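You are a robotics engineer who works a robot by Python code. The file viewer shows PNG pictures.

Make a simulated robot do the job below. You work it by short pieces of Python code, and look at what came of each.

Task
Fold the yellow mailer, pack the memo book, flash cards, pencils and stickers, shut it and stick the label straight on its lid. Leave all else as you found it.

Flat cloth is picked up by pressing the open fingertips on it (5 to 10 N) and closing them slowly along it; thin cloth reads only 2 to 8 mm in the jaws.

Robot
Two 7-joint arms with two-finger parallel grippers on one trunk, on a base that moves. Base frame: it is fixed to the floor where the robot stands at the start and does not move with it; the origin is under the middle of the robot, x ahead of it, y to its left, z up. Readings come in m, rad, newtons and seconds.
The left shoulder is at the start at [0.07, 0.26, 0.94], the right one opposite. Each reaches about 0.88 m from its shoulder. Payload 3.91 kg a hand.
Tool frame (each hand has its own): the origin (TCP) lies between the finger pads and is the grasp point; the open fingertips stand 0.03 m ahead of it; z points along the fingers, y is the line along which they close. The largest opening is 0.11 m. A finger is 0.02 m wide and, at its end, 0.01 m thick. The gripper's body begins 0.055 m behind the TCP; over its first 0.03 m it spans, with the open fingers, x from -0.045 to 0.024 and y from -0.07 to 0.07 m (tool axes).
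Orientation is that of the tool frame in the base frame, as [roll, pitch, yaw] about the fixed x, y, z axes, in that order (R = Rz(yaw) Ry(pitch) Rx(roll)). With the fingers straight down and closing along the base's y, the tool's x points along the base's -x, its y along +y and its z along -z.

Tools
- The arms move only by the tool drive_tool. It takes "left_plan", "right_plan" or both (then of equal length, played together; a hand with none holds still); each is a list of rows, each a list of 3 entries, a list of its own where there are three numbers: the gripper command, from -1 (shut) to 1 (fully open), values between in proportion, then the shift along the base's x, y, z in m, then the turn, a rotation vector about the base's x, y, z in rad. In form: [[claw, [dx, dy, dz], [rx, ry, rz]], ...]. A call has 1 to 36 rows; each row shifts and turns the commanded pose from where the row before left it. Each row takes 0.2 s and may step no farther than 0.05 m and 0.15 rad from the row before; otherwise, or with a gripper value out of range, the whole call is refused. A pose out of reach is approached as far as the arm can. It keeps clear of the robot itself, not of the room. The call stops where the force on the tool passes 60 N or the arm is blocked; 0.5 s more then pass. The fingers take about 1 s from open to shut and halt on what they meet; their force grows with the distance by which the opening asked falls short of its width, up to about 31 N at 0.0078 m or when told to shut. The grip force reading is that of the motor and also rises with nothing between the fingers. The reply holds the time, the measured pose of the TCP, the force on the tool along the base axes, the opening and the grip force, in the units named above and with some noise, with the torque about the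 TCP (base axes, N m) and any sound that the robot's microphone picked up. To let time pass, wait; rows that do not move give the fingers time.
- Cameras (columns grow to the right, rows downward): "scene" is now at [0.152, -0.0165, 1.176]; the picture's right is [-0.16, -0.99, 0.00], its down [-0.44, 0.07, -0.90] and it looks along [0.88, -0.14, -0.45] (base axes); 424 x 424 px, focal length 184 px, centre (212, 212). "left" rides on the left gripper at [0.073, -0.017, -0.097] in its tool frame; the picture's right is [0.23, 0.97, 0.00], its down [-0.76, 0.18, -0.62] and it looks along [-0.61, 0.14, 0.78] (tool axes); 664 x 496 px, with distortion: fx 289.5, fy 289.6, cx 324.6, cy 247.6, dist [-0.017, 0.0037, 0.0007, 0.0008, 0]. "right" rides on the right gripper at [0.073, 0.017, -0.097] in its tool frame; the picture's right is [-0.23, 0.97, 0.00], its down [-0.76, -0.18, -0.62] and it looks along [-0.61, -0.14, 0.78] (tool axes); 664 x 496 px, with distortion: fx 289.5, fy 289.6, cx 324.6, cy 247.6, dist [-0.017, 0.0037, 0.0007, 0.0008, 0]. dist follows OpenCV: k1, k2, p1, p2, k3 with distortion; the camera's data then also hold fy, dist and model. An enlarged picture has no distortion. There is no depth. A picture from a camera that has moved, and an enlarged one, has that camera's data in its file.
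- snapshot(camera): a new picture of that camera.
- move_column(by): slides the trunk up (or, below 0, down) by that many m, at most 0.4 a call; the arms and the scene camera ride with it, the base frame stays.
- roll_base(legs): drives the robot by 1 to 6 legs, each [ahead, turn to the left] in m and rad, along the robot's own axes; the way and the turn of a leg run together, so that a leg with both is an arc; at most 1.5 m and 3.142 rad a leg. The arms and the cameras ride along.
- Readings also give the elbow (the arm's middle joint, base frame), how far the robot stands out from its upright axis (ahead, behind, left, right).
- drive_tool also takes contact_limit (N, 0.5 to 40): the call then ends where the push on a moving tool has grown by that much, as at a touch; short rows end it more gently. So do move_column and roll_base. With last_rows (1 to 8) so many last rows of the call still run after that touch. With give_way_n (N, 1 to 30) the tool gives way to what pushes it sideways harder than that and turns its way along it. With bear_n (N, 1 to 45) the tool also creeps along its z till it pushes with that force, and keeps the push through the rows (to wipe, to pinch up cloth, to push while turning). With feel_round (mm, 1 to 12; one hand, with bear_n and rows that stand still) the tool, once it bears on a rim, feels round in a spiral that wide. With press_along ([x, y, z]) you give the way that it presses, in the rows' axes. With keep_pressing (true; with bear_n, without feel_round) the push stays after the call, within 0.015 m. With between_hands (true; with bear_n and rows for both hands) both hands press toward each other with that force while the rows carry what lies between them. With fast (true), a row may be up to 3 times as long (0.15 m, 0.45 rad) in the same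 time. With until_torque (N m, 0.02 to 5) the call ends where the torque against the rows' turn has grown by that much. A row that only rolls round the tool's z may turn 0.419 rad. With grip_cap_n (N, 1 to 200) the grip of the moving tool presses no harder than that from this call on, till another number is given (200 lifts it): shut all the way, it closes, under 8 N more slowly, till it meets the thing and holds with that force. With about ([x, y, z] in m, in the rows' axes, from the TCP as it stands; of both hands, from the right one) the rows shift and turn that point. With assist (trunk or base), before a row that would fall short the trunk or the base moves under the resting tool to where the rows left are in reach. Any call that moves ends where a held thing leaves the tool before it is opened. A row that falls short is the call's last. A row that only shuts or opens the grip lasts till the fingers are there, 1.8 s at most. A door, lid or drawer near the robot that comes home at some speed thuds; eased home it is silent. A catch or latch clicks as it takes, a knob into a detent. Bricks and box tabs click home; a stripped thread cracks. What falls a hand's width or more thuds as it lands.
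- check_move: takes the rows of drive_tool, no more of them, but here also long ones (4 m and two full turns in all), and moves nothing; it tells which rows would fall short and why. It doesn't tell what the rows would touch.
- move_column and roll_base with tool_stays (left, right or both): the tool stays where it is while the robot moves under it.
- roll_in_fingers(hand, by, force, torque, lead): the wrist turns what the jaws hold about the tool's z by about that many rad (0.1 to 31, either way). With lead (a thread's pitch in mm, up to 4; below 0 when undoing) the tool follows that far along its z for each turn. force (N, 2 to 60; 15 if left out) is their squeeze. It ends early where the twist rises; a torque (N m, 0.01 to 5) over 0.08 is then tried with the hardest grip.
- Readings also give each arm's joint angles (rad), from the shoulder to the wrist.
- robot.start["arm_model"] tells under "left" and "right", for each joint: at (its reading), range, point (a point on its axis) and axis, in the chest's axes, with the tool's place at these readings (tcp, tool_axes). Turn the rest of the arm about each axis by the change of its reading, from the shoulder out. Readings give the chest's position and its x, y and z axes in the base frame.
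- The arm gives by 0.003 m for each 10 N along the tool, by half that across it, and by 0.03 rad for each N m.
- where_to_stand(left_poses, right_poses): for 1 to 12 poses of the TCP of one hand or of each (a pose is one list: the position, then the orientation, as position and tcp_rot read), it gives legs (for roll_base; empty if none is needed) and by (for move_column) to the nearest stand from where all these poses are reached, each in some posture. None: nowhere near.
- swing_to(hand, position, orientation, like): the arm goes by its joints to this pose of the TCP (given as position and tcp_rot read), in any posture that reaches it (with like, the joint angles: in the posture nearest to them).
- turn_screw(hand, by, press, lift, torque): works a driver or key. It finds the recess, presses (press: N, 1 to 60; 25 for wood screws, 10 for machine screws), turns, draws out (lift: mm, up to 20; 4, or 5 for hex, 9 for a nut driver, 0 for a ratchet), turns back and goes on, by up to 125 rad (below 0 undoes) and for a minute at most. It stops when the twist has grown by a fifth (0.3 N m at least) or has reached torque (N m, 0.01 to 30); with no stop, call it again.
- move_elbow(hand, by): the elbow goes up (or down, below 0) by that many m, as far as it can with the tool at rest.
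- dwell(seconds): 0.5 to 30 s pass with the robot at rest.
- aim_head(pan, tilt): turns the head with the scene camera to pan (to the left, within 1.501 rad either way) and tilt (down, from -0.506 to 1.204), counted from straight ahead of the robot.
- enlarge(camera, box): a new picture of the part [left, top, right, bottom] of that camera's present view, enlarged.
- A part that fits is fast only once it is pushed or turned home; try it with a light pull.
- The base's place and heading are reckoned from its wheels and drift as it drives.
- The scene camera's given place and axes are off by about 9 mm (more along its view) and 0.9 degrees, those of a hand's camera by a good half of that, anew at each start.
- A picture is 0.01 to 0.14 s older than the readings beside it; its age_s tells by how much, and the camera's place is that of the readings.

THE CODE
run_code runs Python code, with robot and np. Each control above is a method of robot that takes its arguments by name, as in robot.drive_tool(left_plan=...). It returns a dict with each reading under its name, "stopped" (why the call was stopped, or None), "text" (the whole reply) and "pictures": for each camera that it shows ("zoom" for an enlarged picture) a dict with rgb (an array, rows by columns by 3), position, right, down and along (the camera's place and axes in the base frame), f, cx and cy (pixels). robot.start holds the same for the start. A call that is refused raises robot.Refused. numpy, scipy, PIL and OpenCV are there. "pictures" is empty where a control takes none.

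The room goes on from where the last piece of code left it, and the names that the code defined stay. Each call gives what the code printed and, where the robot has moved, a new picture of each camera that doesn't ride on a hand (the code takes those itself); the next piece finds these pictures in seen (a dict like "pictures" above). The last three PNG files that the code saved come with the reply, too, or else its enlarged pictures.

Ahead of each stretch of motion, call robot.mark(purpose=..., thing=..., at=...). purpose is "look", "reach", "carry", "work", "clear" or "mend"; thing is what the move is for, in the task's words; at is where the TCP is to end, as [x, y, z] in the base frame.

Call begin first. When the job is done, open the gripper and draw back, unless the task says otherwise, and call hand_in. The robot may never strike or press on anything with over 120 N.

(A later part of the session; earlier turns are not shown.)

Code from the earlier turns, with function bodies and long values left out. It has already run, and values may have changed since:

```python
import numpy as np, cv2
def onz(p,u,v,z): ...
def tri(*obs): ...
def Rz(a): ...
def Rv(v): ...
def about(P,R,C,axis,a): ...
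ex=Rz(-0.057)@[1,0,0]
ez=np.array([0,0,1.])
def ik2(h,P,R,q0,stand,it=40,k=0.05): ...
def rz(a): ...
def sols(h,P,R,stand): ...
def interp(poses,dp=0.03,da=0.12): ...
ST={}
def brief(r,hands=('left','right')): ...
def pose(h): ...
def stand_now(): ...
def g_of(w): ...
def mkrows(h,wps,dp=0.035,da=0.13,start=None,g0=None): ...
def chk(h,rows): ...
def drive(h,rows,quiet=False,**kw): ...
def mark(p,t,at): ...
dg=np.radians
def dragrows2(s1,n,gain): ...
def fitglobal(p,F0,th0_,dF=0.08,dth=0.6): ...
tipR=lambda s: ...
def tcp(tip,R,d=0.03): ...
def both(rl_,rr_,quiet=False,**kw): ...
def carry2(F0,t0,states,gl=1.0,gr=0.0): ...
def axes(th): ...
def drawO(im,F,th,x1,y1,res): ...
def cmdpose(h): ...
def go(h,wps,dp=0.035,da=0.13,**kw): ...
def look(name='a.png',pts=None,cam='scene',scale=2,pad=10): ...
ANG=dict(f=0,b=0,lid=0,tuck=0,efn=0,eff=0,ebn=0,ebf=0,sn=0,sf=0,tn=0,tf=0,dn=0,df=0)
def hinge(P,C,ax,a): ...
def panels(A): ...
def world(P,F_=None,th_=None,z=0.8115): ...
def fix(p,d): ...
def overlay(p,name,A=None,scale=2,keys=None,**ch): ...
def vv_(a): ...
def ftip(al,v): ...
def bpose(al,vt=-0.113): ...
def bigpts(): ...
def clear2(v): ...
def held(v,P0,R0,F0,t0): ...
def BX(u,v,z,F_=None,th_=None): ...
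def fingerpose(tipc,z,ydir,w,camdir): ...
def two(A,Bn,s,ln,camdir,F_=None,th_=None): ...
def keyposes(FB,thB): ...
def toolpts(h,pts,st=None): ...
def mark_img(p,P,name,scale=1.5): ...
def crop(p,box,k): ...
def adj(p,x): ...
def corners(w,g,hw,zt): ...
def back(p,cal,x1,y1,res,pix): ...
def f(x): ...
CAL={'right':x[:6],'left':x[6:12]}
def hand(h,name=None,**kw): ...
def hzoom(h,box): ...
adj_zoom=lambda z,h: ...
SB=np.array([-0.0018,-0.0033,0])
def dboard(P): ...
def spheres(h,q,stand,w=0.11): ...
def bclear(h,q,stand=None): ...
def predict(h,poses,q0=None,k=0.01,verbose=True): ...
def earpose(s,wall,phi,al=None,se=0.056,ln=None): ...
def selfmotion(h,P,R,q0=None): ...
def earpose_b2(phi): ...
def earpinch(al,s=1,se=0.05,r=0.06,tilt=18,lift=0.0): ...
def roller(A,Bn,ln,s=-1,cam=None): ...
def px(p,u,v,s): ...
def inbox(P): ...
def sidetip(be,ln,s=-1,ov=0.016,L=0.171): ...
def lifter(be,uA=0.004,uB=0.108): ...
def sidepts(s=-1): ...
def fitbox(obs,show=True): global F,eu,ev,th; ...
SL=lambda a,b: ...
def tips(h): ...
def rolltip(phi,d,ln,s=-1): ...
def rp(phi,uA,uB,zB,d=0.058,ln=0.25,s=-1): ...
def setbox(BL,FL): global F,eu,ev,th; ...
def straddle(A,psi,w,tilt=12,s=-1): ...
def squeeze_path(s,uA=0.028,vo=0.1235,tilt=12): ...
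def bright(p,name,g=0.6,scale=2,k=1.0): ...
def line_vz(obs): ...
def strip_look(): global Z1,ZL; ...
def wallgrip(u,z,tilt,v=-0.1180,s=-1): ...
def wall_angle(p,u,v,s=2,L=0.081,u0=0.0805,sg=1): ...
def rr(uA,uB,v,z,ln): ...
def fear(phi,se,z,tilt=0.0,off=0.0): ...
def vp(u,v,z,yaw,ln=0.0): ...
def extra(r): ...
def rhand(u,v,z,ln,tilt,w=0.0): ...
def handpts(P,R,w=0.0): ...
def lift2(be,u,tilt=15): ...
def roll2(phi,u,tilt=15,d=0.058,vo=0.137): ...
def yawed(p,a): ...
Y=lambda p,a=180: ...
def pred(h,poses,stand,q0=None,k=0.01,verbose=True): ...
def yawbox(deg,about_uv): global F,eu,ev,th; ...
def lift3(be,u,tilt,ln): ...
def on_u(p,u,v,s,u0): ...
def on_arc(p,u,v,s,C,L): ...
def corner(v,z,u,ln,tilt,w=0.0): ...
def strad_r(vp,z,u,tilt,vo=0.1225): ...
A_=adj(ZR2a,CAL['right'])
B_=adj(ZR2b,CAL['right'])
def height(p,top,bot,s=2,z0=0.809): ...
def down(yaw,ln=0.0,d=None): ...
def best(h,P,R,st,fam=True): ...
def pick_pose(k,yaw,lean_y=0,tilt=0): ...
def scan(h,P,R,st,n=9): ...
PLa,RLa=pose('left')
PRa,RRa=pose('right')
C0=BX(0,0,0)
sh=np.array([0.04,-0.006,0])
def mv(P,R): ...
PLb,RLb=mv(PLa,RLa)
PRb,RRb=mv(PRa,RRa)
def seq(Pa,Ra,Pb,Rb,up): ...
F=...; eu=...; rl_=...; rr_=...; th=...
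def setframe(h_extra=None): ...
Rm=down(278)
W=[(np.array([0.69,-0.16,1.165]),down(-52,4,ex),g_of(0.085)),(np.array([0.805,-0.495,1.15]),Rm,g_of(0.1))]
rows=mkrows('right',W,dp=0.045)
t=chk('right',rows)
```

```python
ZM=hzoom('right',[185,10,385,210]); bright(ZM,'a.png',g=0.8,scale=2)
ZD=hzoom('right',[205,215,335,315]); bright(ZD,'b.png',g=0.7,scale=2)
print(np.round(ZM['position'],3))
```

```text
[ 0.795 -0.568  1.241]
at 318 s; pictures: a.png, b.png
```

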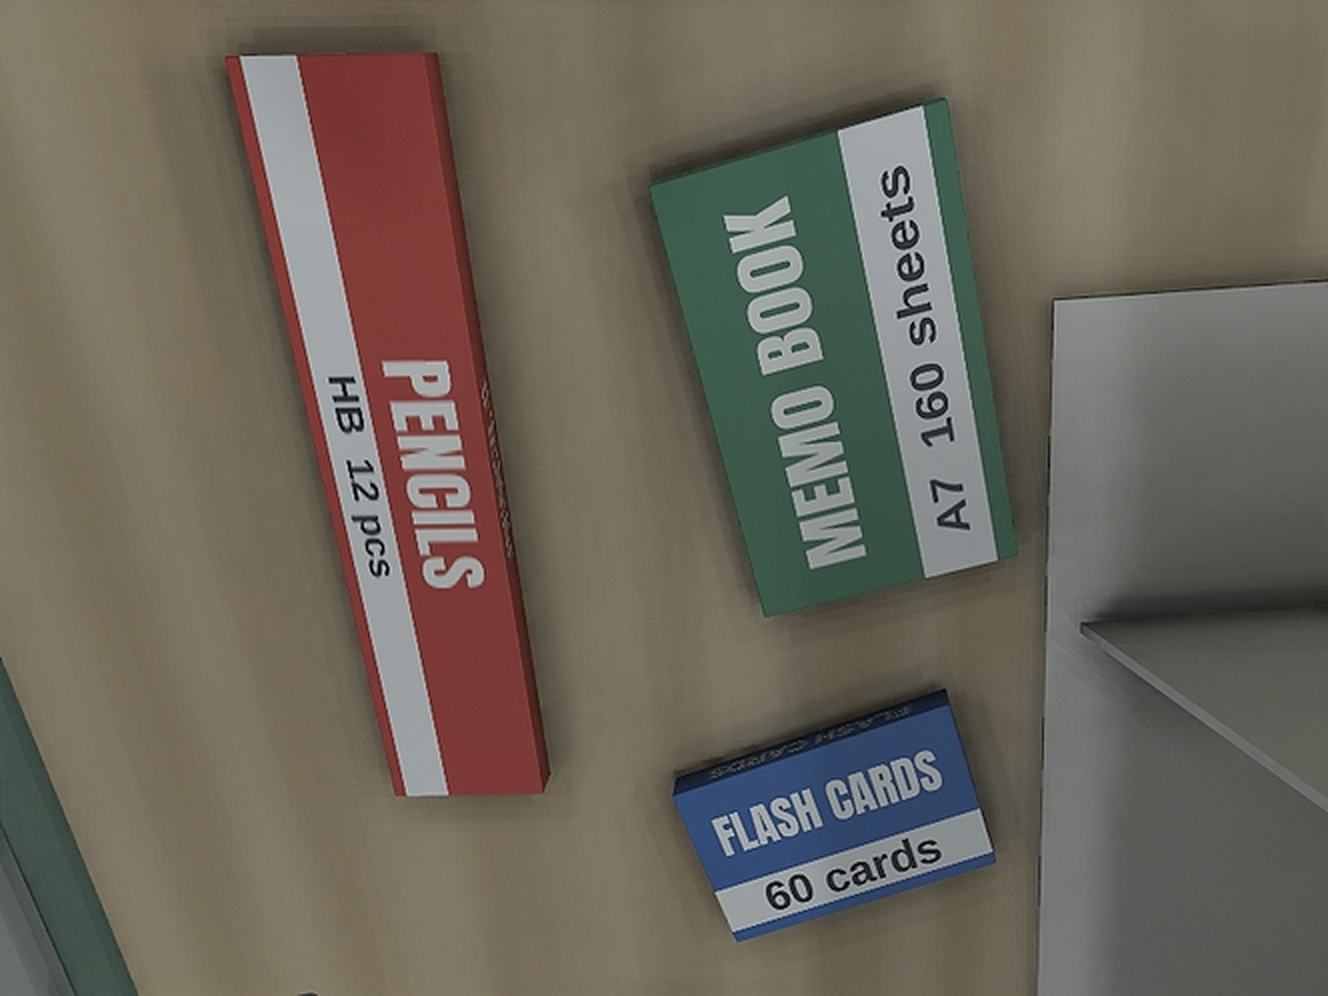

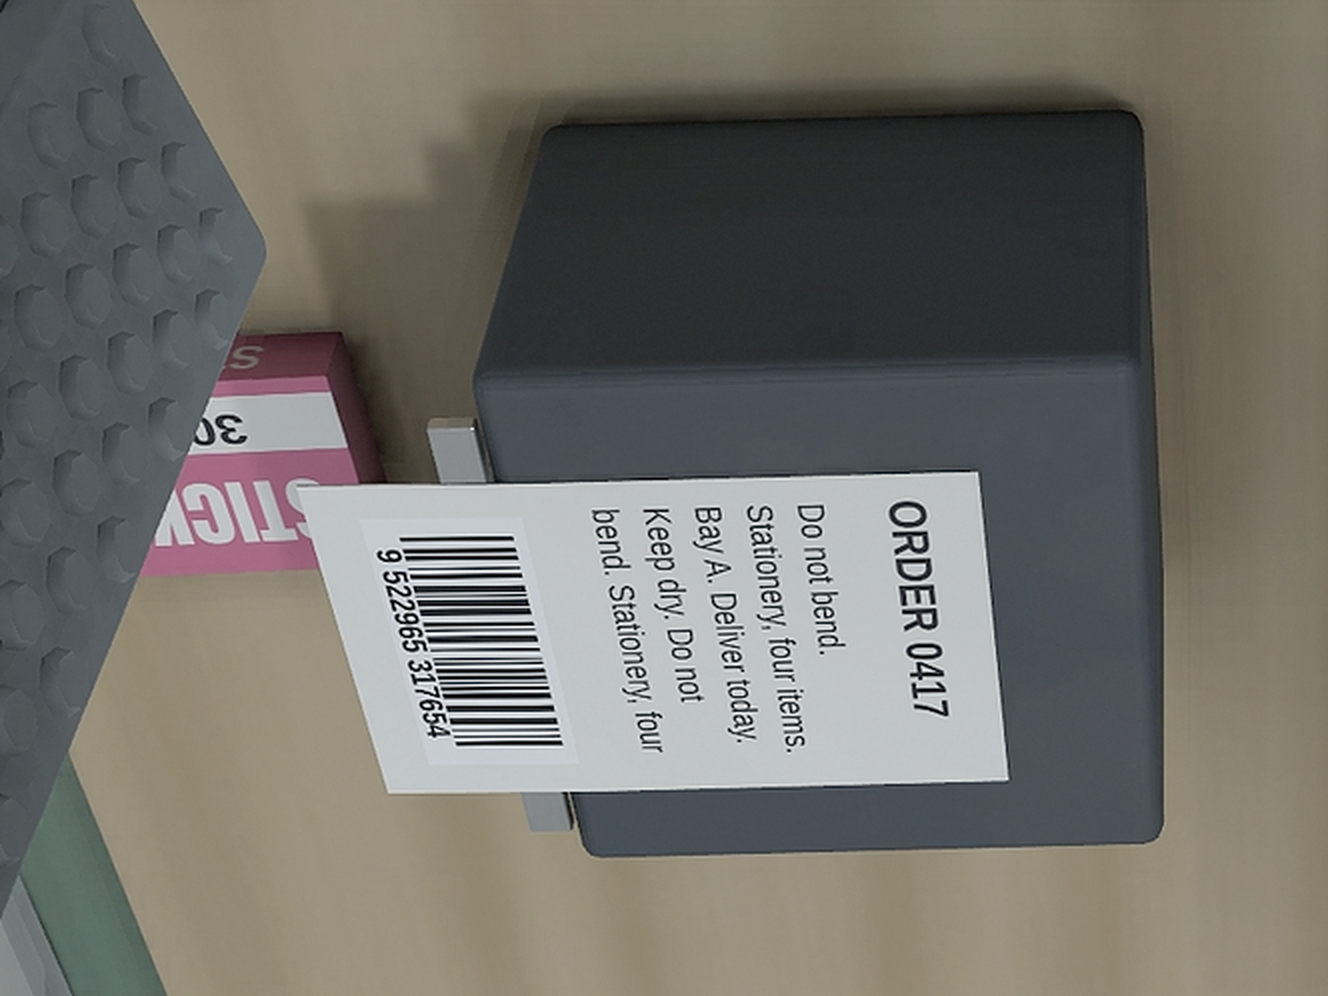

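```python
for k,(p1,a,p2,b) in {'memo far R':(ZM,(650,187),A_,(368,523)),'memo far L':(ZM,(766,617),A_,(724,455)),'cards far R':(ZM,(673,795),A_,(937,569)),'cards far L':(ZM,(737,941),A_,(1116,517)),
  'penc near R':(ZM,(424,54),A_,(317,686)),'penc far R':(ZM,(225,57),A_,(353,826)),'penc near L':(ZM,(543,793),A_,(945,699)),'penc far L':(ZM,(396,795),A_,(961,838)),
  'label near R':(ZD,(978,473),B_,(532,381)),'label near L':(ZD,(1009,780),B_,(806,384)),'label far L':(ZD,(388,793),B_,(790,731)),'label far R':(ZD,(297,487),B_,(540,729)),'bar far R':(ZD,(428,428),B_,(498,658)),'bar far L':(ZD,(528,831),B_,(832,662))}.items():
    P,e=tri(px(p1,*a,2),px(p2,*b,2)); print(k,np.round(P,4),round(e[0],4))
def rectfit(p,pts,z,s=2):
    Q=np.array([onz(*px(p,*q,s),z)[:2] for q in pts]); e1=(Q[1]-Q[0]+Q[2]-Q[3])/2; e2=(Q[3]-Q[0]+Q[2]-Q[1])/2
    print('  centre',np.round(Q.mean(0),4),'sides %.4f %.4f'%(np.linalg.norm(e1),np.linalg.norm(e2)),'dirs %.1f %.1f'%(np.degrees(np.arctan2(e1[1],e1[0])),np.degrees(np.arctan2(e2[1],e2[0])))); return Q
print('cards h',height(ZM,(673,795),(676,776)),height(ZM,(948,706),(945,689)),'pencils',height(ZM,(543,793),(550,776)),'stick',height(ZD,(328,377),(342,332)))
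rectfit(ZM,[(650,187),(766,617),(1017,554),(944,98)],0.824); rectfit(ZM,[(673,795),(737,941),(996,863),(948,706)],0.824); rectfit(ZM,[(225,57),(396,795),(543,793),(424,54)],0.824)
print('foot',[np.round(onz(*px(ZM,*q,2),0.812),3) for q in ((1055,299),(1036,990),(1082,624))], 'stick near R',np.round(onz(*px(ZD,328,377,2),0.825),4))
```

```text
memo far R [ 0.8446 -0.5434  0.819 ] 0.0007
memo far L [ 0.8298 -0.4398  0.8203] 0.0006
cards far R [ 0.8661 -0.3882  0.8188] 0.0006
cards far L [ 0.8533 -0.3354  0.8196] 0.0004
penc near R [ 0.8924 -0.5733  0.8191] 0.0007
penc far R [ 0.9382 -0.5771  0.819 ] 0.0003
penc near L [ 0.906  -0.3931  0.8193] 0.0002
penc far L [ 0.9517 -0.3968  0.8191] 0.0
label near R [ 0.8581 -0.2511  0.8824] 0.0003
label near L [ 0.863  -0.1751  0.882 ] 0.0003
label far L [ 0.9773 -0.1823  0.8807] 0.0001
label far R [ 0.9722 -0.2583  0.881 ] 0.0001
bar far R [ 0.9471 -0.2688  0.8807] 0.0
bar far L [ 0.9541 -0.169   0.8804] 0.0003
cards h (np.float64(0.014314447747225345), array([ 0.8652, -0.3905,  0.809 ])) (np.float64(0.014251538219524629), array([ 0.7783, -0.4102,  0.809 ])) pencils (np.float64(0.01312382480897245), array([ 0.905 , -0.3943,  0.809 ])) stick (np.float64(0.01336140290046084), array([ 0.9874, -0.235 ,  0.809 ]))
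  centre [ 0.8003 -0.4979] sides 0.1040 0.0727 dirs 98.1 -171.6
  centre [ 0.8152 -0.3743] sides 0.0540 0.0889 dirs 103.4 -167.0
  centre [ 0.9203 -0.4861] sides 0.1789 0.0456 dirs 85.6 175.5
foot [array([ 0.745, -0.51 ,  0.812]), array([ 0.752, -0.302,  0.812]), array([ 0.737, -0.427,  0.812])] stick near R [ 0.9859 -0.2369  0.825 ]
at 318 s; pictures: none, as the robot has not moved
```

```python
IT={'memo':((0.8015,-0.4995,0.842),278.2),'cards':((0.8155,-0.374,0.842),13.2),'pencils':((0.9215,-0.4855,0.842),265.6),'stick':((1.025,-0.212,0.842),3)}
Pm,Rm=pick_pose('memo',278.2,0,-3)
Rb=down(266.6)
carry=[(Pm+[0.012,0,0.09],Rm),(np.array([0.84,-0.28,1.0]),down(274)),(np.array([0.80,-0.03,1.08]),down(270)),(np.array([0.66,0.04,1.08]),Rb),(np.array([0.64,0.25,0.98]),Rb),(np.array([0.645,0.275,0.848]),Rb)]
s0=stand_now(); print(s0)
q1=pred('right',[pose('right'),(np.array([0.815,-0.497,0.99]),Rm)],s0)
for st in [(0.188,0.04,dg(30),1.32),(0.188,0.04,dg(42),1.31),(0.188,0.04,dg(42),1.28)]:
    print(np.round(st,2)); q=q1
    for t in np.linspace(0,1,8)[1:]:
        s_=tuple(np.array(s0)+(np.array(st)-s0)*t); q,ep,er,_=ik2('right',np.array([0.815,-0.497,0.99]),Rm,q,s_,it=15,k=0.01)
    pred('right',[(np.array([0.815,-0.497,0.99]),Rm),(Pm,Rm)]+carry,st,q0=q)
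```

```text
(0.1515, 0.0195, 0.408, 1.3519)
0 err 0.005 [ 2.3   1.23 -2.55  1.06 -1.45  0.33  0.01] elbow [ 0.57 -0.47  1.43] board (0.134, 21)
1 err 0.000 [ 1.7   1.16 -2.41  0.92 -1.05  0.46  0.11] elbow [ 0.61 -0.44  1.35] board (0.039, 21)
least board clearance (0.039, 21) joint path 0.6 max err 0.005
[0.19 0.04 0.52 1.32]
0 err 0.000 [ 1.8   1.54 -2.12  1.06 -1.35  0.15 -0.09] elbow [ 0.6  -0.46  1.31] board (0.039, 21)
1 err 0.000 [ 1.22  1.35 -2.27  0.98 -0.65  0.45  0.25] elbow [ 0.64 -0.42  1.26] board (0.039, 12)
2 err 0.000 [ 1.56  1.48 -2.17  1.04 -1.08  0.3   0.01] elbow [ 0.62 -0.44  1.3 ] board (0.058, 21)
3 err 0.000 [ 1.72  1.36 -1.97  1.6  -1.32  0.02  0.7 ] elbow [ 0.65 -0.41  1.32] board (0.064, 21)
4 err 0.000 [ 1.87  0.87 -1.94  1.87 -1.38  0.14  1.51] elbow [ 0.74 -0.25  1.39] board (0.091, 21)
5 err 0.000 [ 1.89  0.63 -1.93  2.3  -1.27  0.08  2.21] elbow [ 0.75 -0.17  1.41] board (0.109, 23)
6 err 0.000 [ 1.66  0.06 -2.    1.61 -1.14  0.07  2.13] elbow [0.7  0.04 1.34] board (0.197, 11)
7 err 0.000 [ 1.4  -0.07 -2.13  1.23 -1.    0.02  1.93] elbow [0.67 0.08 1.24] board (0.135, 11)
least board clearance (0.039, 12) joint path 4.5 max err 0.000
[0.19 0.04 0.73 1.31]
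0 err 0.000 [ 1.43  1.85 -1.78  1.07 -1.34  0.19 -0.17] elbow [ 0.61 -0.43  1.31] board (0.039, 21)
1 err 0.000 [ 1.21  1.58 -2.55  1.06 -0.32  0.53  0.42] elbow [ 0.67 -0.39  1.28] board (0.028, 12)
2 err 0.000 [ 1.23  1.77 -1.98  1.09 -0.97  0.38  0.  ] elbow [ 0.63 -0.42  1.31] board (0.058, 21)
3 err 0.000 [ 1.32  1.72 -1.54  1.71 -1.35  0.01  0.65] elbow [ 0.65 -0.41  1.32] board (0.064, 21)
4 err 0.000 [-0.69  2.14  0.4   2.09 -1.04  0.19  1.61] elbow [ 0.74 -0.23  1.46] board (0.091, 21)
5 err 0.000 [-0.76  2.52  0.44  2.49 -0.74  0.    2.29] elbow [ 0.73 -0.1   1.52] board (0.109, 23)
6 err 0.115 [-1.13  2.55  0.81  2.15 -0.77  0.02  2.23] elbow [ 0.77 -0.05  1.43] board (0.162, 23)
7 err 0.217 [-1.13  2.55  0.58  2.15 -0.54 -0.09  2.12] elbow [ 0.77 -0.05  1.42] board (0.129, 23)
least board clearance (0.028, 12) joint path 6.6 max err 0.217
[0.19 0.04 0.73 1.28]
0 err 0.000 [ 1.14  1.87 -1.56  1.13 -1.31  0.27 -0.12] elbow [ 0.61 -0.43  1.31] board (0.039, 21)
1 err 0.000 [ 1.28  1.69 -2.34  1.09 -0.63  0.46  0.2 ] elbow [ 0.65 -0.41  1.27] board (0.041, 12)
2 err 0.000 [ 1.2   1.81 -1.82  1.11 -1.1   0.34 -0.05] elbow [ 0.62 -0.43  1.3 ] board (0.058, 21)
3 err 0.000 [ 1.25  1.74 -1.37  1.73 -1.44  0.03  0.66] elbow [ 0.65 -0.41  1.3 ] board (0.064, 21)
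4 err 0.000 [-0.61  2.15  0.39  2.1  -1.08  0.26  1.61] elbow [ 0.73 -0.24  1.44] board (0.091, 21)
5 err 0.002 [-0.64  2.55  0.4   2.49 -0.71  0.1   2.28] elbow [ 0.71 -0.11  1.52] board (0.109, 23)
6 err 0.102 [-1.13  2.54  0.9   2.15 -0.85  0.06  2.26] elbow [ 0.77 -0.05  1.4 ] board (0.167, 23)
7 err 0.198 [-1.13  2.54  0.65  2.16 -0.61 -0.09  2.15] elbow [ 0.77 -0.05  1.39] board (0.134, 23)
least board clearance (0.039, 21) joint path 6.0 max err 0.198
at 318 s; pictures: none, as the robot has not moved
```

```python
g=g_of(0.087); Ph=np.array([0.817,-0.497,0.985])
rows=mkrows('right',[(Ph,Rm,g)],dp=0.035); t=chk('right',rows)
if 'short' not in t:
    mark('reach','memo book',Ph); r=drive('right',rows); print(bclear('right',ST['right_joint angles']))
    r=robot.roll_base(legs=[[0.039,0.16]],tool_stays='right'); brief(r); print(bclear('right',ST['right_joint angles']))
    r=robot.move_column(by=-0.035,tool_stays='right'); brief(r,('right',)); print(bclear('right',ST['right_joint angles']))
    pr=adj(robot.snapshot(camera='right')['pictures']['right'],CAL['right']); bright(pr,'a.png',g=0.8,scale=2)
    predict('right',[(Pm,Rm)])
```

```text
check right 5 : every row is in reach
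t=321.1 stopped=None
 right p=[ 0.8185 -0.4959  0.9852] e=[ 3.092  0.001 -1.425] F=[0.8, -0.2, 0.4] T=[0.0, -0.01, 0.0] open=0.0873 gf=0.0
   q=[ 1.59  1.16 -2.2   0.84 -1.15  0.4   0.02] elbow=[ 0.61 -0.43  1.33]
 chest z 1.349 base [0.1531, 0.0221, 0.408] | right joints allow a turn about the tool's z of: [3.316, -3.142]
(0.044, 21)
t=323.3 stopped=None
 left p=[0.4835 0.4968 1.0586] e=[-3.136 -0.228  0.123] F=[-0.3, -0.9, -0.6] T=[0.0, 0.04, 0.01] open=0.0313 gf=0.1
   q=[ 1.62  0.68 -1.77  2.06 -1.27 -0.22 -0.66] elbow=[0.25 0.64 1.36]
 right p=[ 0.8162 -0.4992  0.9852] e=[ 3.095  0.    -1.432] F=[0.1, 0.1, -0.2] T=[0.0, 0.0, 0.02] open=0.0873 gf=0.2
   q=[ 1.64  1.57 -2.11  1.05 -1.21  0.22 -0.06] elbow=[ 0.61 -0.45  1.34]
 chest z 1.349 base [0.1841, 0.0415, 0.568]
(0.041, 21)
t=324.5 stopped=None
 right p=[ 0.8153 -0.4999  0.985 ] e=[ 3.095  0.    -1.432] F=[0.3, -0.1, -0.1] T=[-0.03, 0.03, 0.0] open=0.0873 gf=0.0
   q=[ 1.72  1.6  -2.    1.05 -1.38  0.13 -0.12] elbow=[ 0.6  -0.46  1.31]
 chest z 1.315 base [0.1841, 0.0415, 0.568]
(0.041, 21)
0 err 0.000 [ 1.72  1.61 -2.    1.05 -1.37  0.13 -0.12] elbow [ 0.6  -0.46  1.3 ] board (0.039, 21)
1 err 0.000 [ 1.22  1.41 -2.28  1.01 -0.63  0.45  0.26] elbow [ 0.64 -0.42  1.27] board (0.039, 12)
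least board clearance (0.039, 12)
at 324 s; pictures: scene, a.png
```

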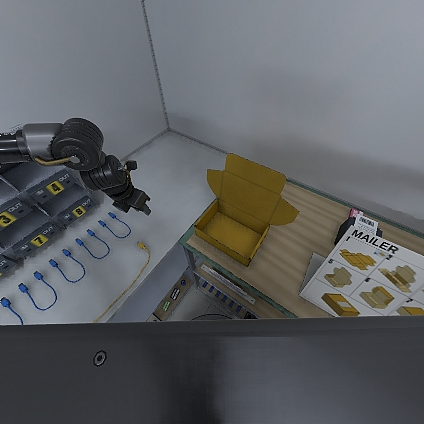

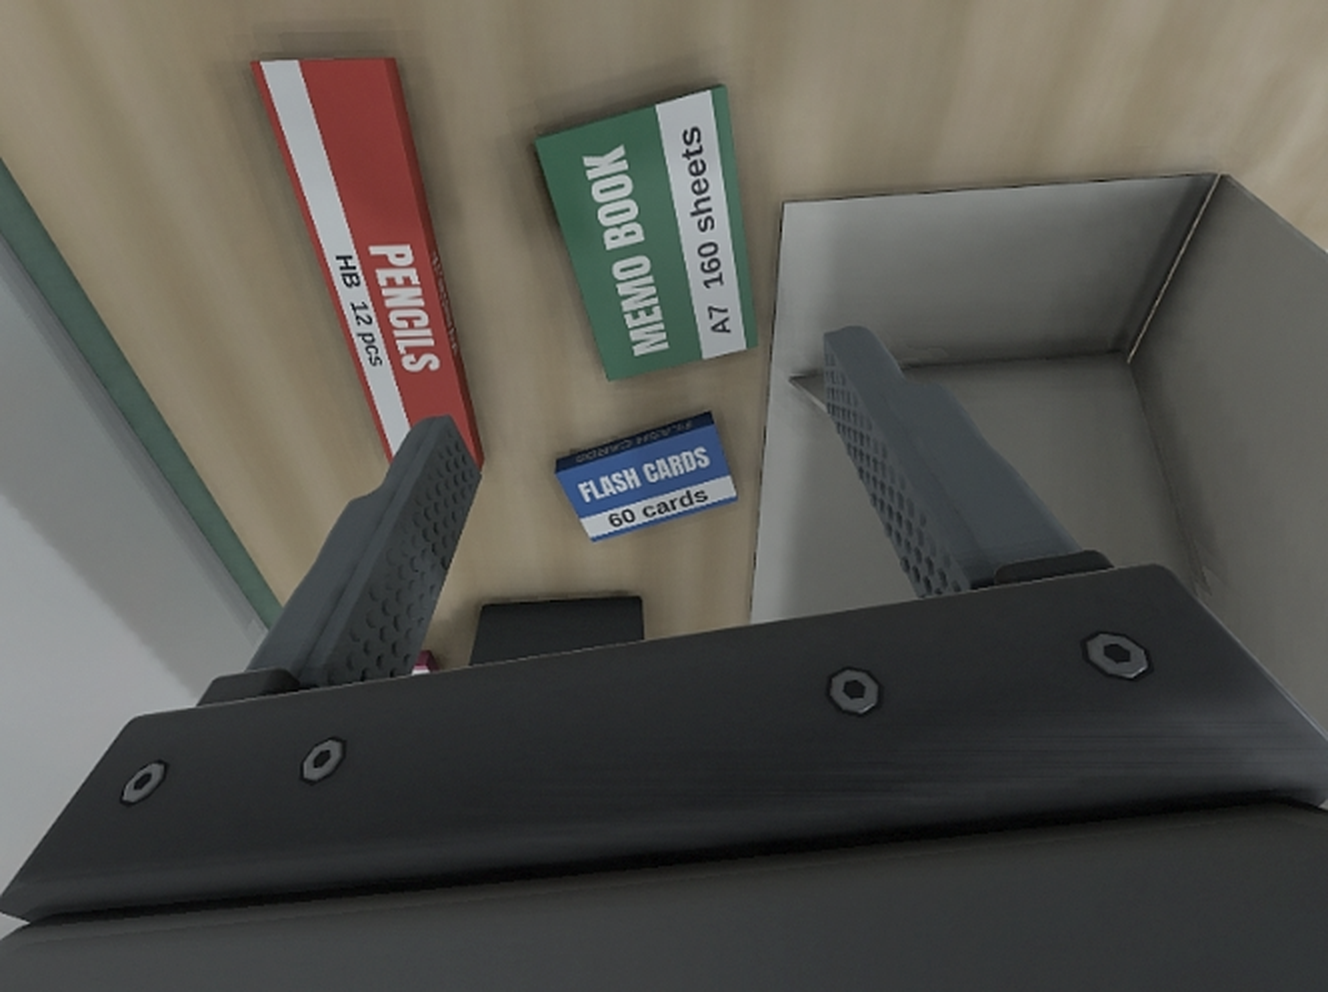

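```python
for k,(a,b) in {'far R':((535,139),(650,187)),'far L':((610,380),(766,617)),'near L':((757,347),(1017,554)),'near R':((723,84),(944,98))}.items():
    P,e=tri(px(pr,*a,2),px(ZM,*b,2)); print(k,np.round(P,4),round(e[0],4))
for z in (0.820,0.824): Q=rectfit(pr,[(535,139),(610,380),(757,347),(723,84)],z)
rectfit(pr,[(557,470),(591,541),(737,500),(714,423)],0.823)
print('foot',np.round(onz(*px(pr,785,202,2),0.811),4),'pencil end',np.round(onz(*px(pr,251,61,2),0.823),4),np.round(onz(*px(pr,386,58,2),0.823),4))
```

```text
far R [ 0.847  -0.5422  0.7926] 0.0001
far L [ 0.8292 -0.4384  0.8146] 0.0005
near L [ 0.7567 -0.451   0.8216] 0.0001
near R [ 0.7714 -0.555   0.8196] 0.0004
  centre [ 0.7999 -0.4979] sides 0.1056 0.0727 dirs 98.2 -172.3
  centre [ 0.8001 -0.4991] sides 0.1040 0.0715 dirs 98.2 -172.3
  centre [ 0.8153 -0.3762] sides 0.0543 0.0881 dirs 101.8 -167.4
foot [ 0.744  -0.5109  0.811 ] pencil end [ 0.9354 -0.5784  0.823 ] [ 0.8893 -0.5745  0.823 ]
at 324 s; pictures: none, as the robot has not moved
```

```python
Pm=tcp([0.8012,-0.4995,0.8125],Rm); Pa=Pm+[0.0005,0,0.022]
mark('reach','memo book',Pm)
r=drive('right',mkrows('right',[(Pa,Rm,g_of(0.086))],dp=0.035),quiet=True); brief(r,('right',)); print(bclear('right',ST['right_joint angles']))
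P,R=pose('right'); print('err',np.round(P-Pa,4))
r=drive('right',mkrows('right',[(Pm,Rm,None,4)]),quiet=True,contact_limit=6); brief(r,('right',))
pr=adj(robot.snapshot(camera='right')['pictures']['right'],CAL['right']); bright(pr,'a.png',g=0.8,scale=1.5)
```

```text
t=325.7 stopped=None
 right p=[ 0.8035 -0.4964  0.8657] e=[ 3.085 -0.003 -1.428] F=[0.5, -0.3, -0.6] T=[0.0, -0.01, -0.01] open=0.0866 gf=0.1
   q=[ 1.32  1.46 -2.24  1.04 -0.77  0.39  0.17] elbow=[ 0.64 -0.43  1.28]
 chest z 1.315 base [0.1841, 0.0415, 0.568] | right joints allow a turn about the tool's z of: [2.967, -3.142]
(0.045, 13)
err [0.0002 0.0029 0.0012]
t=327.1 stopped=None
 right p=[ 0.8025 -0.5004  0.8409] e=[ 3.095  0.003 -1.426] F=[0.2, -0.1, -1.0] T=[-0.02, -0.01, 0.0] open=0.0866 gf=0.0
   q=[ 1.1   1.41 -2.12  0.98 -0.67  0.44  0.21] elbow=[ 0.64 -0.42  1.26]
 chest z 1.315 base [0.1841, 0.0415, 0.568] | right joints allow a turn about the tool's z of: [2.967, -3.316]
at 327 s; pictures: scene, a.png
```

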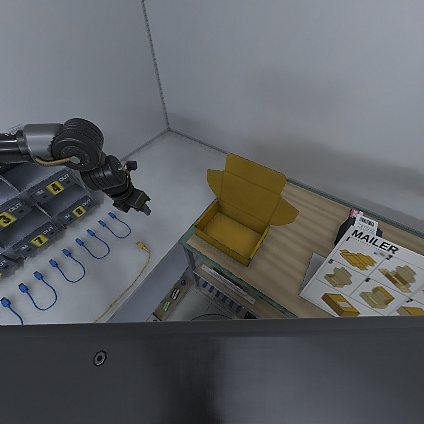

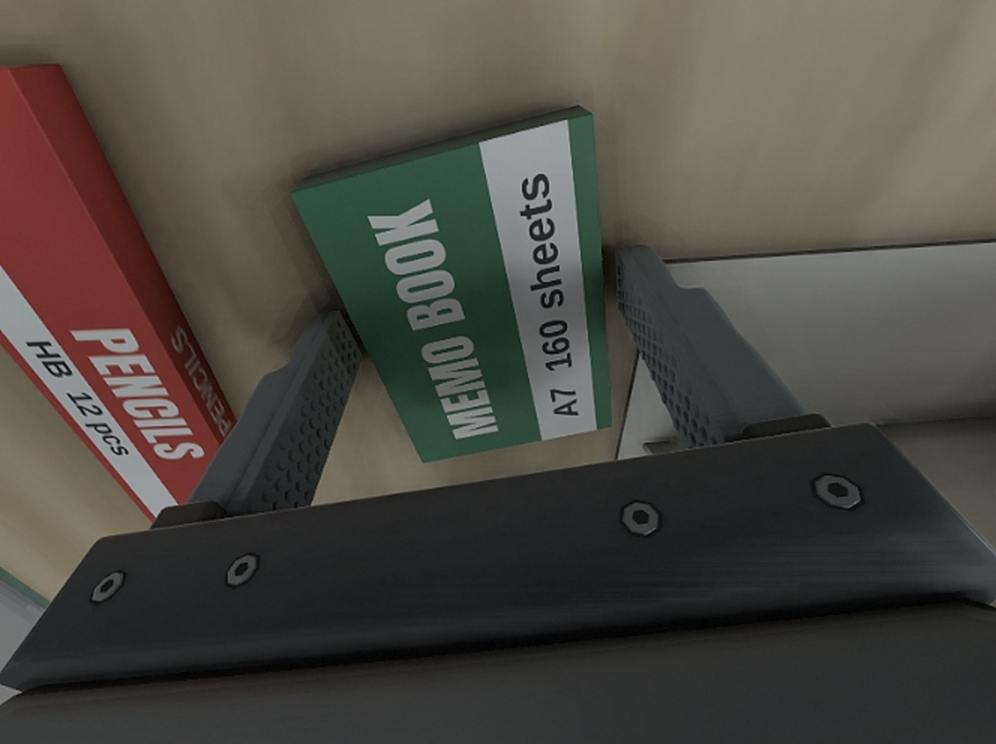

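```python
mark('reach','memo book',pose('right')[0])
r=drive('right',[[-1,[0,0,0],[0,0,0]]],quiet=True,grip_cap_n=18); brief(r,('right',))
P,R=pose('right')
Rb=Rz(th+np.pi-dg(8.2))@Rm; print(np.round(Rb,2))
Phov=BX(0.008,-0.043,0.135)
carry=[(P+[0.012,0.005,0.07],Rm),(np.array([0.835,-0.30,0.995]),Rz(dg(-4))@Rm),(np.array([0.805,-0.05,1.075]),Rz(dg(-8))@Rm),(np.array([0.745,0.01,1.09]),Rb),(np.array([0.65,0.06,1.08]),Rb),(BX(0.014,-0.02,0.19),Rb),(Phov,Rb)]
predict('right',carry); rows=mkrows('right',carry,dp=0.045); t=chk('right',rows)
```

```text
t=327.9 stopped=None
 right p=[ 0.8023 -0.5     0.8407] e=[ 3.095  0.003 -1.426] F=[-0.4, -0.6, 1.5] T=[-0.01, -0.01, 0.01] open=0.0736 gf=18.2
   q=[ 1.1   1.42 -2.12  0.99 -0.67  0.43  0.21] elbow=[ 0.64 -0.42  1.26]
 chest z 1.315 base [0.1841, 0.0415, 0.568] | right joints allow a turn about the tool's z of: [2.967, -3.316]
[[-0.06 -1.   -0.05]
 [-1.    0.06  0.  ]
 [-0.    0.05 -1.  ]]
0 err 0.000 [ 1.09  1.42 -2.11  0.99 -0.66  0.43  0.21] elbow [ 0.64 -0.42  1.26] board (0.038, 10)
1 err 0.000 [ 1.34  1.52 -2.01  1.05 -1.02  0.31  0.03] elbow [ 0.62 -0.44  1.29] board (0.055, 13)
2 err 0.000 [ 1.58  1.44 -1.78  1.55 -1.41  0.03  0.6 ] elbow [ 0.65 -0.41  1.31] board (0.063, 21)
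3 err 0.000 [ 1.88  0.97 -1.96  1.85 -1.41  0.18  1.43] elbow [ 0.74 -0.27  1.38] board (0.085, 21)
4 err 0.000 [ 1.92  0.84 -1.94  2.05 -1.36  0.21  1.81] elbow [ 0.75 -0.22  1.4 ] board (0.1, 23)
5 err 0.000 [ 1.9   0.64 -1.92  2.29 -1.25  0.14  2.25] elbow [ 0.75 -0.15  1.41] board (0.121, 23)
6 err 0.000 [ 1.71  0.13 -1.98  1.67 -1.14  0.14  2.16] elbow [0.71 0.04 1.35] board (0.208, 11)
7 err 0.000 [ 1.61  0.06 -2.04  1.49 -1.08  0.12  2.07] elbow [0.7  0.06 1.31] board (0.183, 11)
least board clearance (0.038, 10)
check right 25 : every row is in reach
at 328 s; pictures: scene
```

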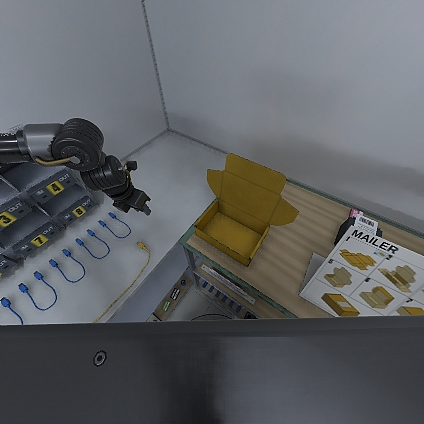

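```python
def lidpts(keys=('lid','tuck','dn','df'),**ch):
    A=dict(ANG); A.update(ch); o=panels(A); out=[]
    for k in keys:
        W=world(o[k]); c=W.mean(0); E=np.concatenate([np.linspace(W[i],W[(i+1)%len(W)],9) for i in range(len(W))])
        out+= [c+(E-c)*t for t in (1,0.75,0.5,0.25)]
    return np.concatenate(out)
def lclear(h,q,stand=None,**ch):
    S=spheres(h,q,stand or stand_now()); L=lidpts(**ch); d=np.linalg.norm(S[:,None,:3]-L[None],axis=2).min(1)-S[:,3]; return round(float(d.min()),3),int(d.argmin())
def pred2(h,poses,stand=None,q0=None,**ch):
    stand=stand or stand_now(); q=np.array(ST[h+'_joint angles'] if q0 is None else q0); path,idx=interp(([pose(h)] if q0 is None else [])+[p[:2] for p in poses]); mb=(9,0); ml=(9,0); err=0
    for i,(P,R) in enumerate(path):
        q,ep,er,pts=ik2(h,P,R,q,stand,it=10,k=0.01); b=bclear(h,q,stand); l=lclear(h,q,stand,**ch); mb=min(mb,b); ml=min(ml,l); err=max(err,ep+0.1*er)
        if i in idx and i: print(idx.index(i),np.round(q,2),'elbow',np.round(pts[3],2),'board',b,'lid',l)
    print('least: board',mb,'lid',ml,'err %.3f'%err); return q
ANG.update(f=86,b=85,lid=-1,sf=90,tf=180,sn=90,tn=180)
pred2('right',carry+[(tcp(BX(0.002,-0.043,0.008),Rb),Rb)])
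```

```text
1 [ 1.34  1.52 -2.01  1.05 -1.02  0.31  0.03] elbow [ 0.62 -0.44  1.29] board (0.055, 13) lid (0.413, 1)
2 [ 1.58  1.44 -1.78  1.55 -1.41  0.03  0.6 ] elbow [ 0.65 -0.41  1.31] board (0.063, 21) lid (0.313, 22)
3 [ 1.88  0.97 -1.96  1.85 -1.41  0.18  1.43] elbow [ 0.74 -0.27  1.38] board (0.085, 21) lid (0.141, 21)
4 [ 1.92  0.84 -1.94  2.05 -1.36  0.21  1.81] elbow [ 0.75 -0.22  1.4 ] board (0.1, 23) lid (0.086, 22)
5 [ 1.9   0.64 -1.92  2.29 -1.25  0.14  2.25] elbow [ 0.75 -0.15  1.41] board (0.121, 23) lid (0.067, 19)
6 [ 1.71  0.13 -1.98  1.67 -1.14  0.14  2.16] elbow [0.71 0.04 1.35] board (0.208, 11) lid (0.04, 19)
7 [ 1.61  0.06 -2.04  1.49 -1.08  0.12  2.07] elbow [0.7  0.06 1.31] board (0.183, 11) lid (0.029, 19)
8 [ 1.42  0.01 -2.13  1.26 -0.98  0.06  1.93] elbow [0.69 0.08 1.24] board (0.133, 11) lid (0.012, 19)
least: board (0.038, 10) lid (0.012, 19) err 0.000
at 328 s; pictures: none, as the robot has not moved
```

```python
Rb=down(np.degrees(th)+180-90); P,R=pose('right')
Phov=BX(0.010,-0.043,0.125)
carry=[(P+[0.012,0.005,0.07],Rm),(np.array([0.835,-0.30,0.995]),Rz(dg(-4))@Rm),(np.array([0.805,-0.05,1.075]),down(270)),(np.array([0.745,0.01,1.09]),Rb),(np.array([0.65,0.06,1.08]),Rb),(BX(0.016,-0.02,0.19),Rb),(Phov,Rb)]
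rows=mkrows('right',carry,dp=0.045); t=chk('right',rows)
if 'short' not in t:
    mark('carry','memo book',tcp(BX(0.004,-0.043,0.006),Rb)); r=drive('right',rows); extra(r)
    pr=hand('right','a.png')
    Z1=fix(look('b.png',[BX(u,v,z) for u in (-0.11,0.11) for v in (-0.19,0.19) for z in (0.0,0.3)],pad=2),SB); overlay(Z1,'b.png')
```

```text
check right 25 : every row is in reach
t=333.4 stopped=None
 right p=[0.6416 0.2724 0.9365] e=[ 3.138 -0.003 -1.635] F=[-0.3, -0.4, -0.4] T=[0.03, 0.0, -0.02] open=0.0737 gf=17.5
   q=[ 1.61  0.04 -2.07  1.5  -1.08  0.07  2.1 ] elbow=[0.7  0.07 1.32]
 chest z 1.315 base [0.1841, 0.0415, 0.568] | right joints allow a turn about the tool's z of: [1.047, -5.236]
[]
at 333 s; pictures: scene, a.png, b.png
```

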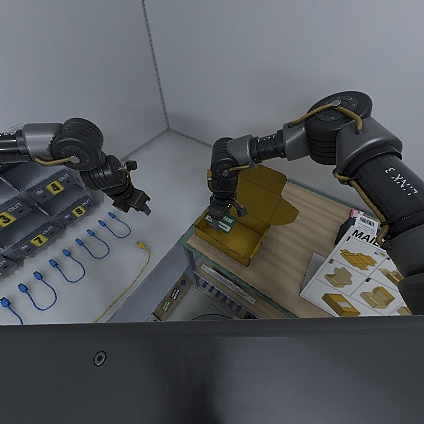

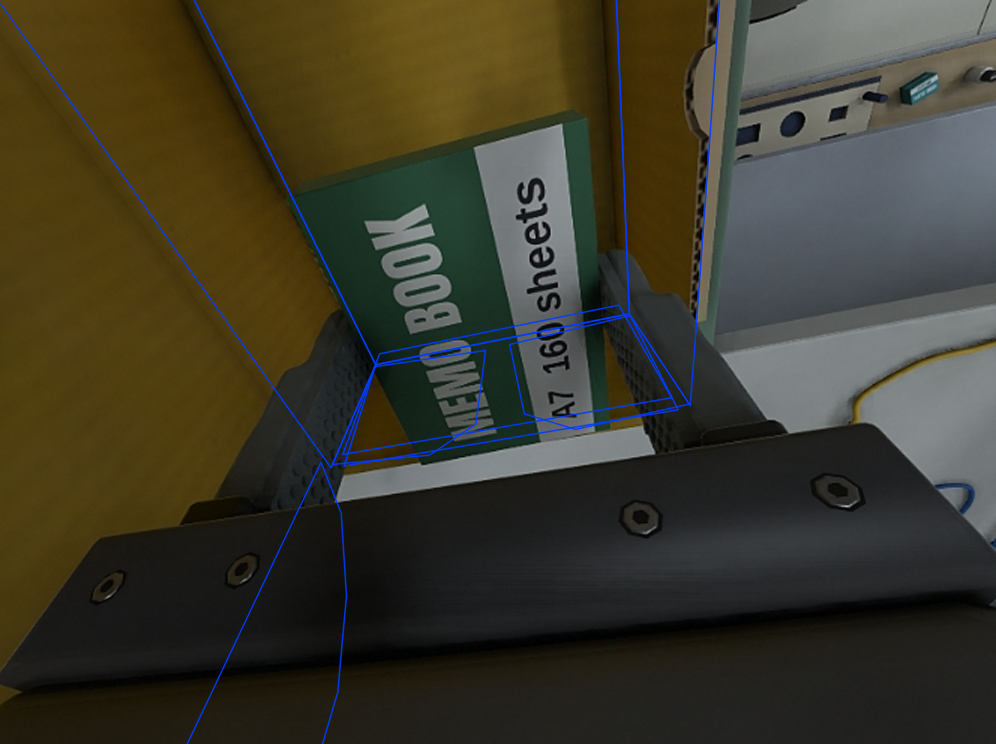

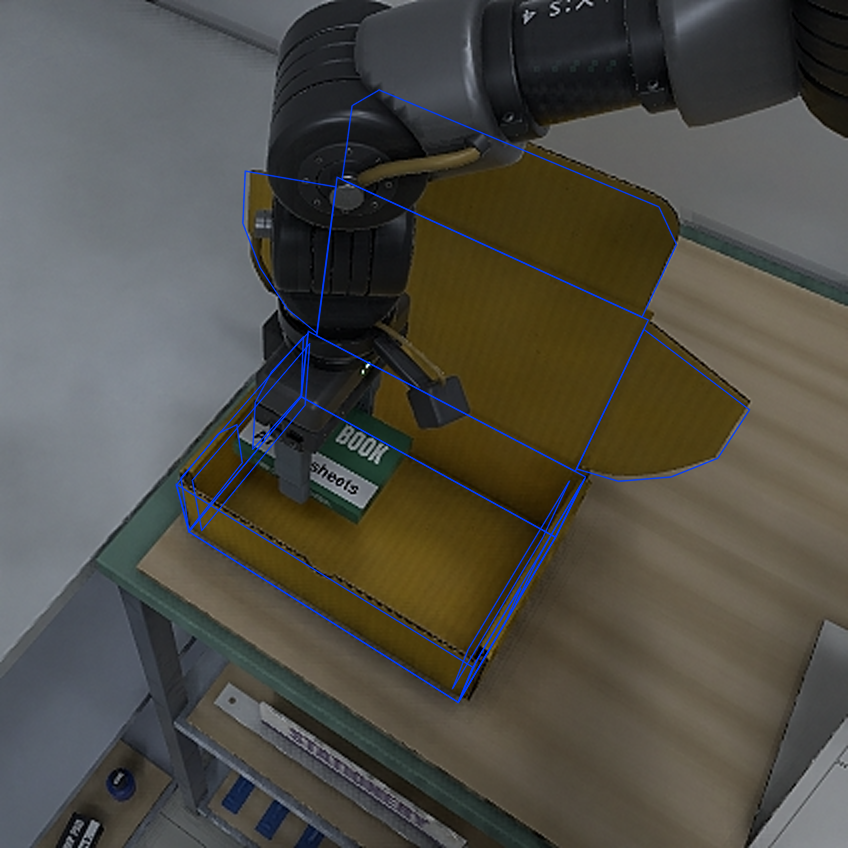

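```python
F=F-0.003*eu[:2]
Pa=tcp(BX(0.004,-0.043,0.018),Rb); Pb=tcp(BX(0.004,-0.043,0.000),Rb)
mark('carry','memo book',Pb+[0,0,0.004])
r=drive('right',mkrows('right',[(Pa,Rb)],dp=0.03),quiet=True)
r=drive('right',mkrows('right',[(Pb,Rb,None,4)]),quiet=True,contact_limit=4); brief(r,('right',)); print(tips('right'))
pr=hand('right','a.png')
```

```text
t=336.1 stopped=stopped in row 4 (right hand): the force on the tool changed by as much as was asked; the commanded pose now lies on the row's line, as far along as the tool got
 right p=[0.6483 0.2739 0.8456] e=[-3.139 -0.003 -1.634] F=[0.3, -0.4, -1.5] T=[-0.01, -0.01, 0.02] open=0.0736 gf=17.4
   q=[ 1.42 -0.02 -2.15  1.28 -0.98  0.01  1.97] elbow=[0.68 0.08 1.24]
 chest z 1.316 base [0.1841, 0.0415, 0.568] | right joints allow a turn about the tool's z of: [1.222, -5.236] | stopped in row 4 (right hand): the force on the tool changed by as much as was asked; the commanded pose now lies on the row's line, as far along as the tool got
[array([-0.0355, -0.043 ,  0.0047]), array([ 0.0471, -0.0433,  0.0045])]
at 336 s; pictures: scene, a.png
```

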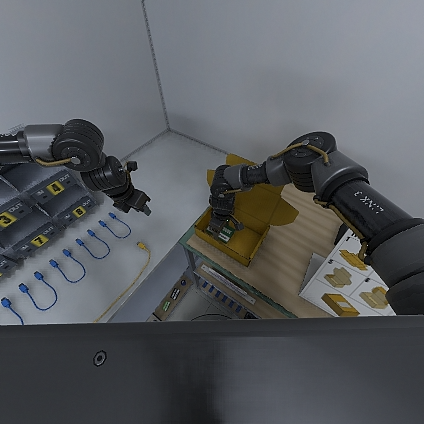

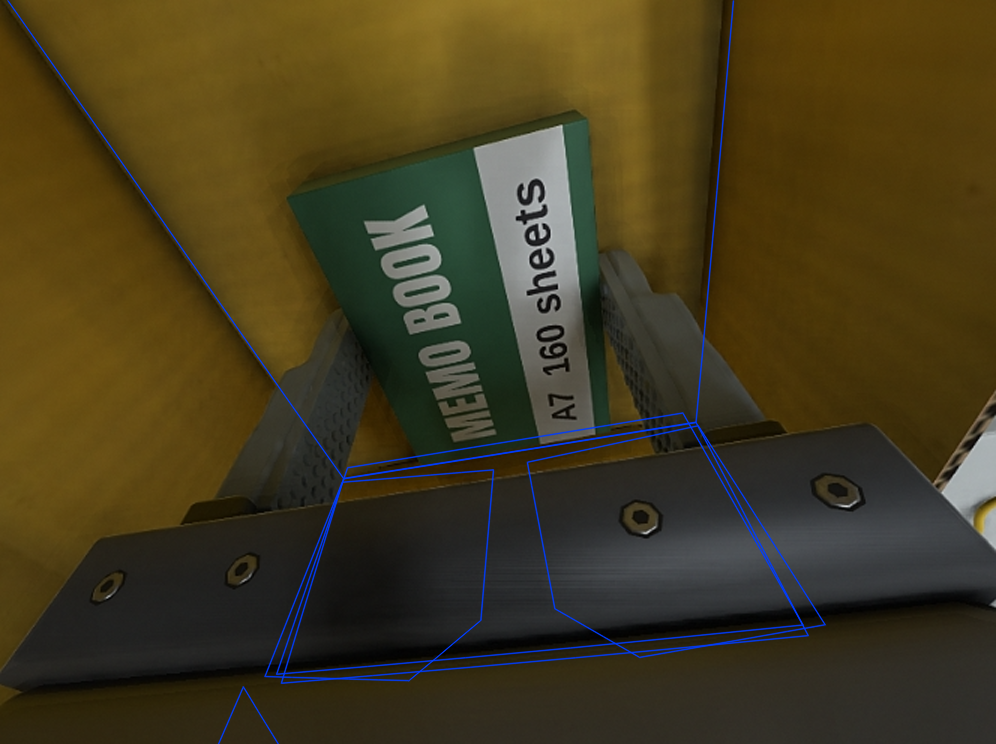

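```python
print([np.round(inbox(onz(*px(pr,*q,1.5),0.8265)),4) for q in ((290,199),(587,119),(608,432),(418,462))])
P,R=pose('right'); g=g_of(0.088)
Rc=down(13.0); Rc=Rv(Rc[:,1]*dg(0))@Rc
back=[(P,R,g,1),(BX(0.012,-0.04,0.125),R,g),(BX(0.018,-0.015,0.19),R,g),(np.array([0.65,0.06,1.07]),down(285),g_of(0.08)),(np.array([0.75,0.0,1.08]),down(305),g_of(0.075)),(np.array([0.815,-0.08,1.06]),down(325),g_of(0.075)),(np.array([0.83,-0.27,1.0]),down(355),g_of(0.075)),(np.array([0.822,-0.373,0.93]),Rc,g_of(0.075))]
pred2('right',back+[(tcp([0.8155,-0.375,0.811],Rc),Rc)])
rows=mkrows('right',back,dp=0.045,da=0.145); t=chk('right',rows)
```

```text
[array([-0.0318,  0.0046,  0.0155]), array([0.0423, 0.0051, 0.0155]), array([ 0.0408, -0.0997,  0.0155]), array([-0.0336, -0.0993,  0.0155])]
1 [ 1.42 -0.01 -2.14  1.28 -0.99  0.    1.97] elbow [0.68 0.08 1.24] board (0.137, 11) lid (0.021, 19)
2 [ 1.58  0.05 -2.03  1.5  -1.12  0.04  2.09] elbow [0.7  0.07 1.3 ] board (0.177, 11) lid (0.036, 19)
3 [ 1.7   0.13 -1.96  1.71 -1.19  0.08  2.2 ] elbow [0.71 0.04 1.35] board (0.208, 11) lid (0.049, 19)
4 [ 1.93  0.6  -2.02  2.31 -1.2   0.06  1.96] elbow [ 0.75 -0.14  1.42] board (0.103, 23) lid (0.06, 19)
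5 [ 2.01  0.83 -2.12  2.08 -1.24  0.15  1.16] elbow [ 0.74 -0.23  1.42] board (0.079, 21) lid (0.084, 19)
6 [ 2.03  1.   -2.24  1.89 -1.24  0.14  0.44] elbow [ 0.73 -0.29  1.4 ] board (0.083, 21) lid (0.15, 22)
7 [ 2.06  1.4  -2.35  1.7  -1.27  0.04 -0.65] elbow [ 0.65 -0.41  1.34] board (0.083, 22) lid (0.258, 19)
8 [ 1.87  1.52 -2.37  1.47 -1.07  0.06 -1.28] elbow [ 0.62 -0.44  1.31] board (0.063, 13) lid (0.345, 19)
9 [ 1.5   1.37 -2.44  1.36 -0.65  0.16 -1.15] elbow [ 0.66 -0.4   1.29] board (0.044, 12) lid (0.348, 12)
least: board (0.044, 12) lid (0.021, 19) err 0.000
check right 25 : every row is in reach
at 336 s; pictures: scene
```

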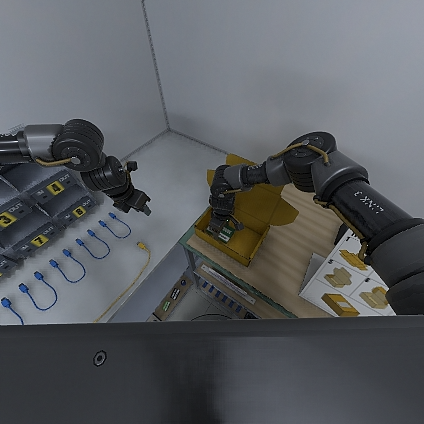

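```python
mark('clear','memo book',back[2][0]); n1=len(mkrows('right',back[:3],dp=0.045,da=0.145))
mark('reach','flash cards',tcp([0.8155,-0.375,0.811],Rc))
r=drive('right',rows,grip_cap_n=200); extra(r); print(bclear('right',ST['right_joint angles']))
pr=adj(robot.snapshot(camera='right')['pictures']['right'],CAL['right']); bright(pr,'a.png',g=0.8,scale=2)
Z1=fix(look('b.png',[BX(u,v,z) for u in (-0.11,0.11) for v in (-0.19,0.19) for z in (0.0,0.3)],pad=2),SB); overlay(Z1,'b.png')
```

```text
t=341.8 stopped=None
 right p=[ 0.8225 -0.376   0.9321] e=[3.139 0.011 0.232] F=[0.2, 0.2, -0.2] T=[0.04, 0.01, 0.0] open=0.0746 gf=0.1
   q=[ 1.9   1.51 -2.39  1.46 -1.09  0.07 -1.28] elbow=[ 0.63 -0.44  1.31]
 chest z 1.313 base [0.1841, 0.0415, 0.568] | right joints allow a turn about the tool's z of: [4.189, -1.745]
[]
(0.069, 13)
at 342 s; pictures: scene, a.png, b.png
```

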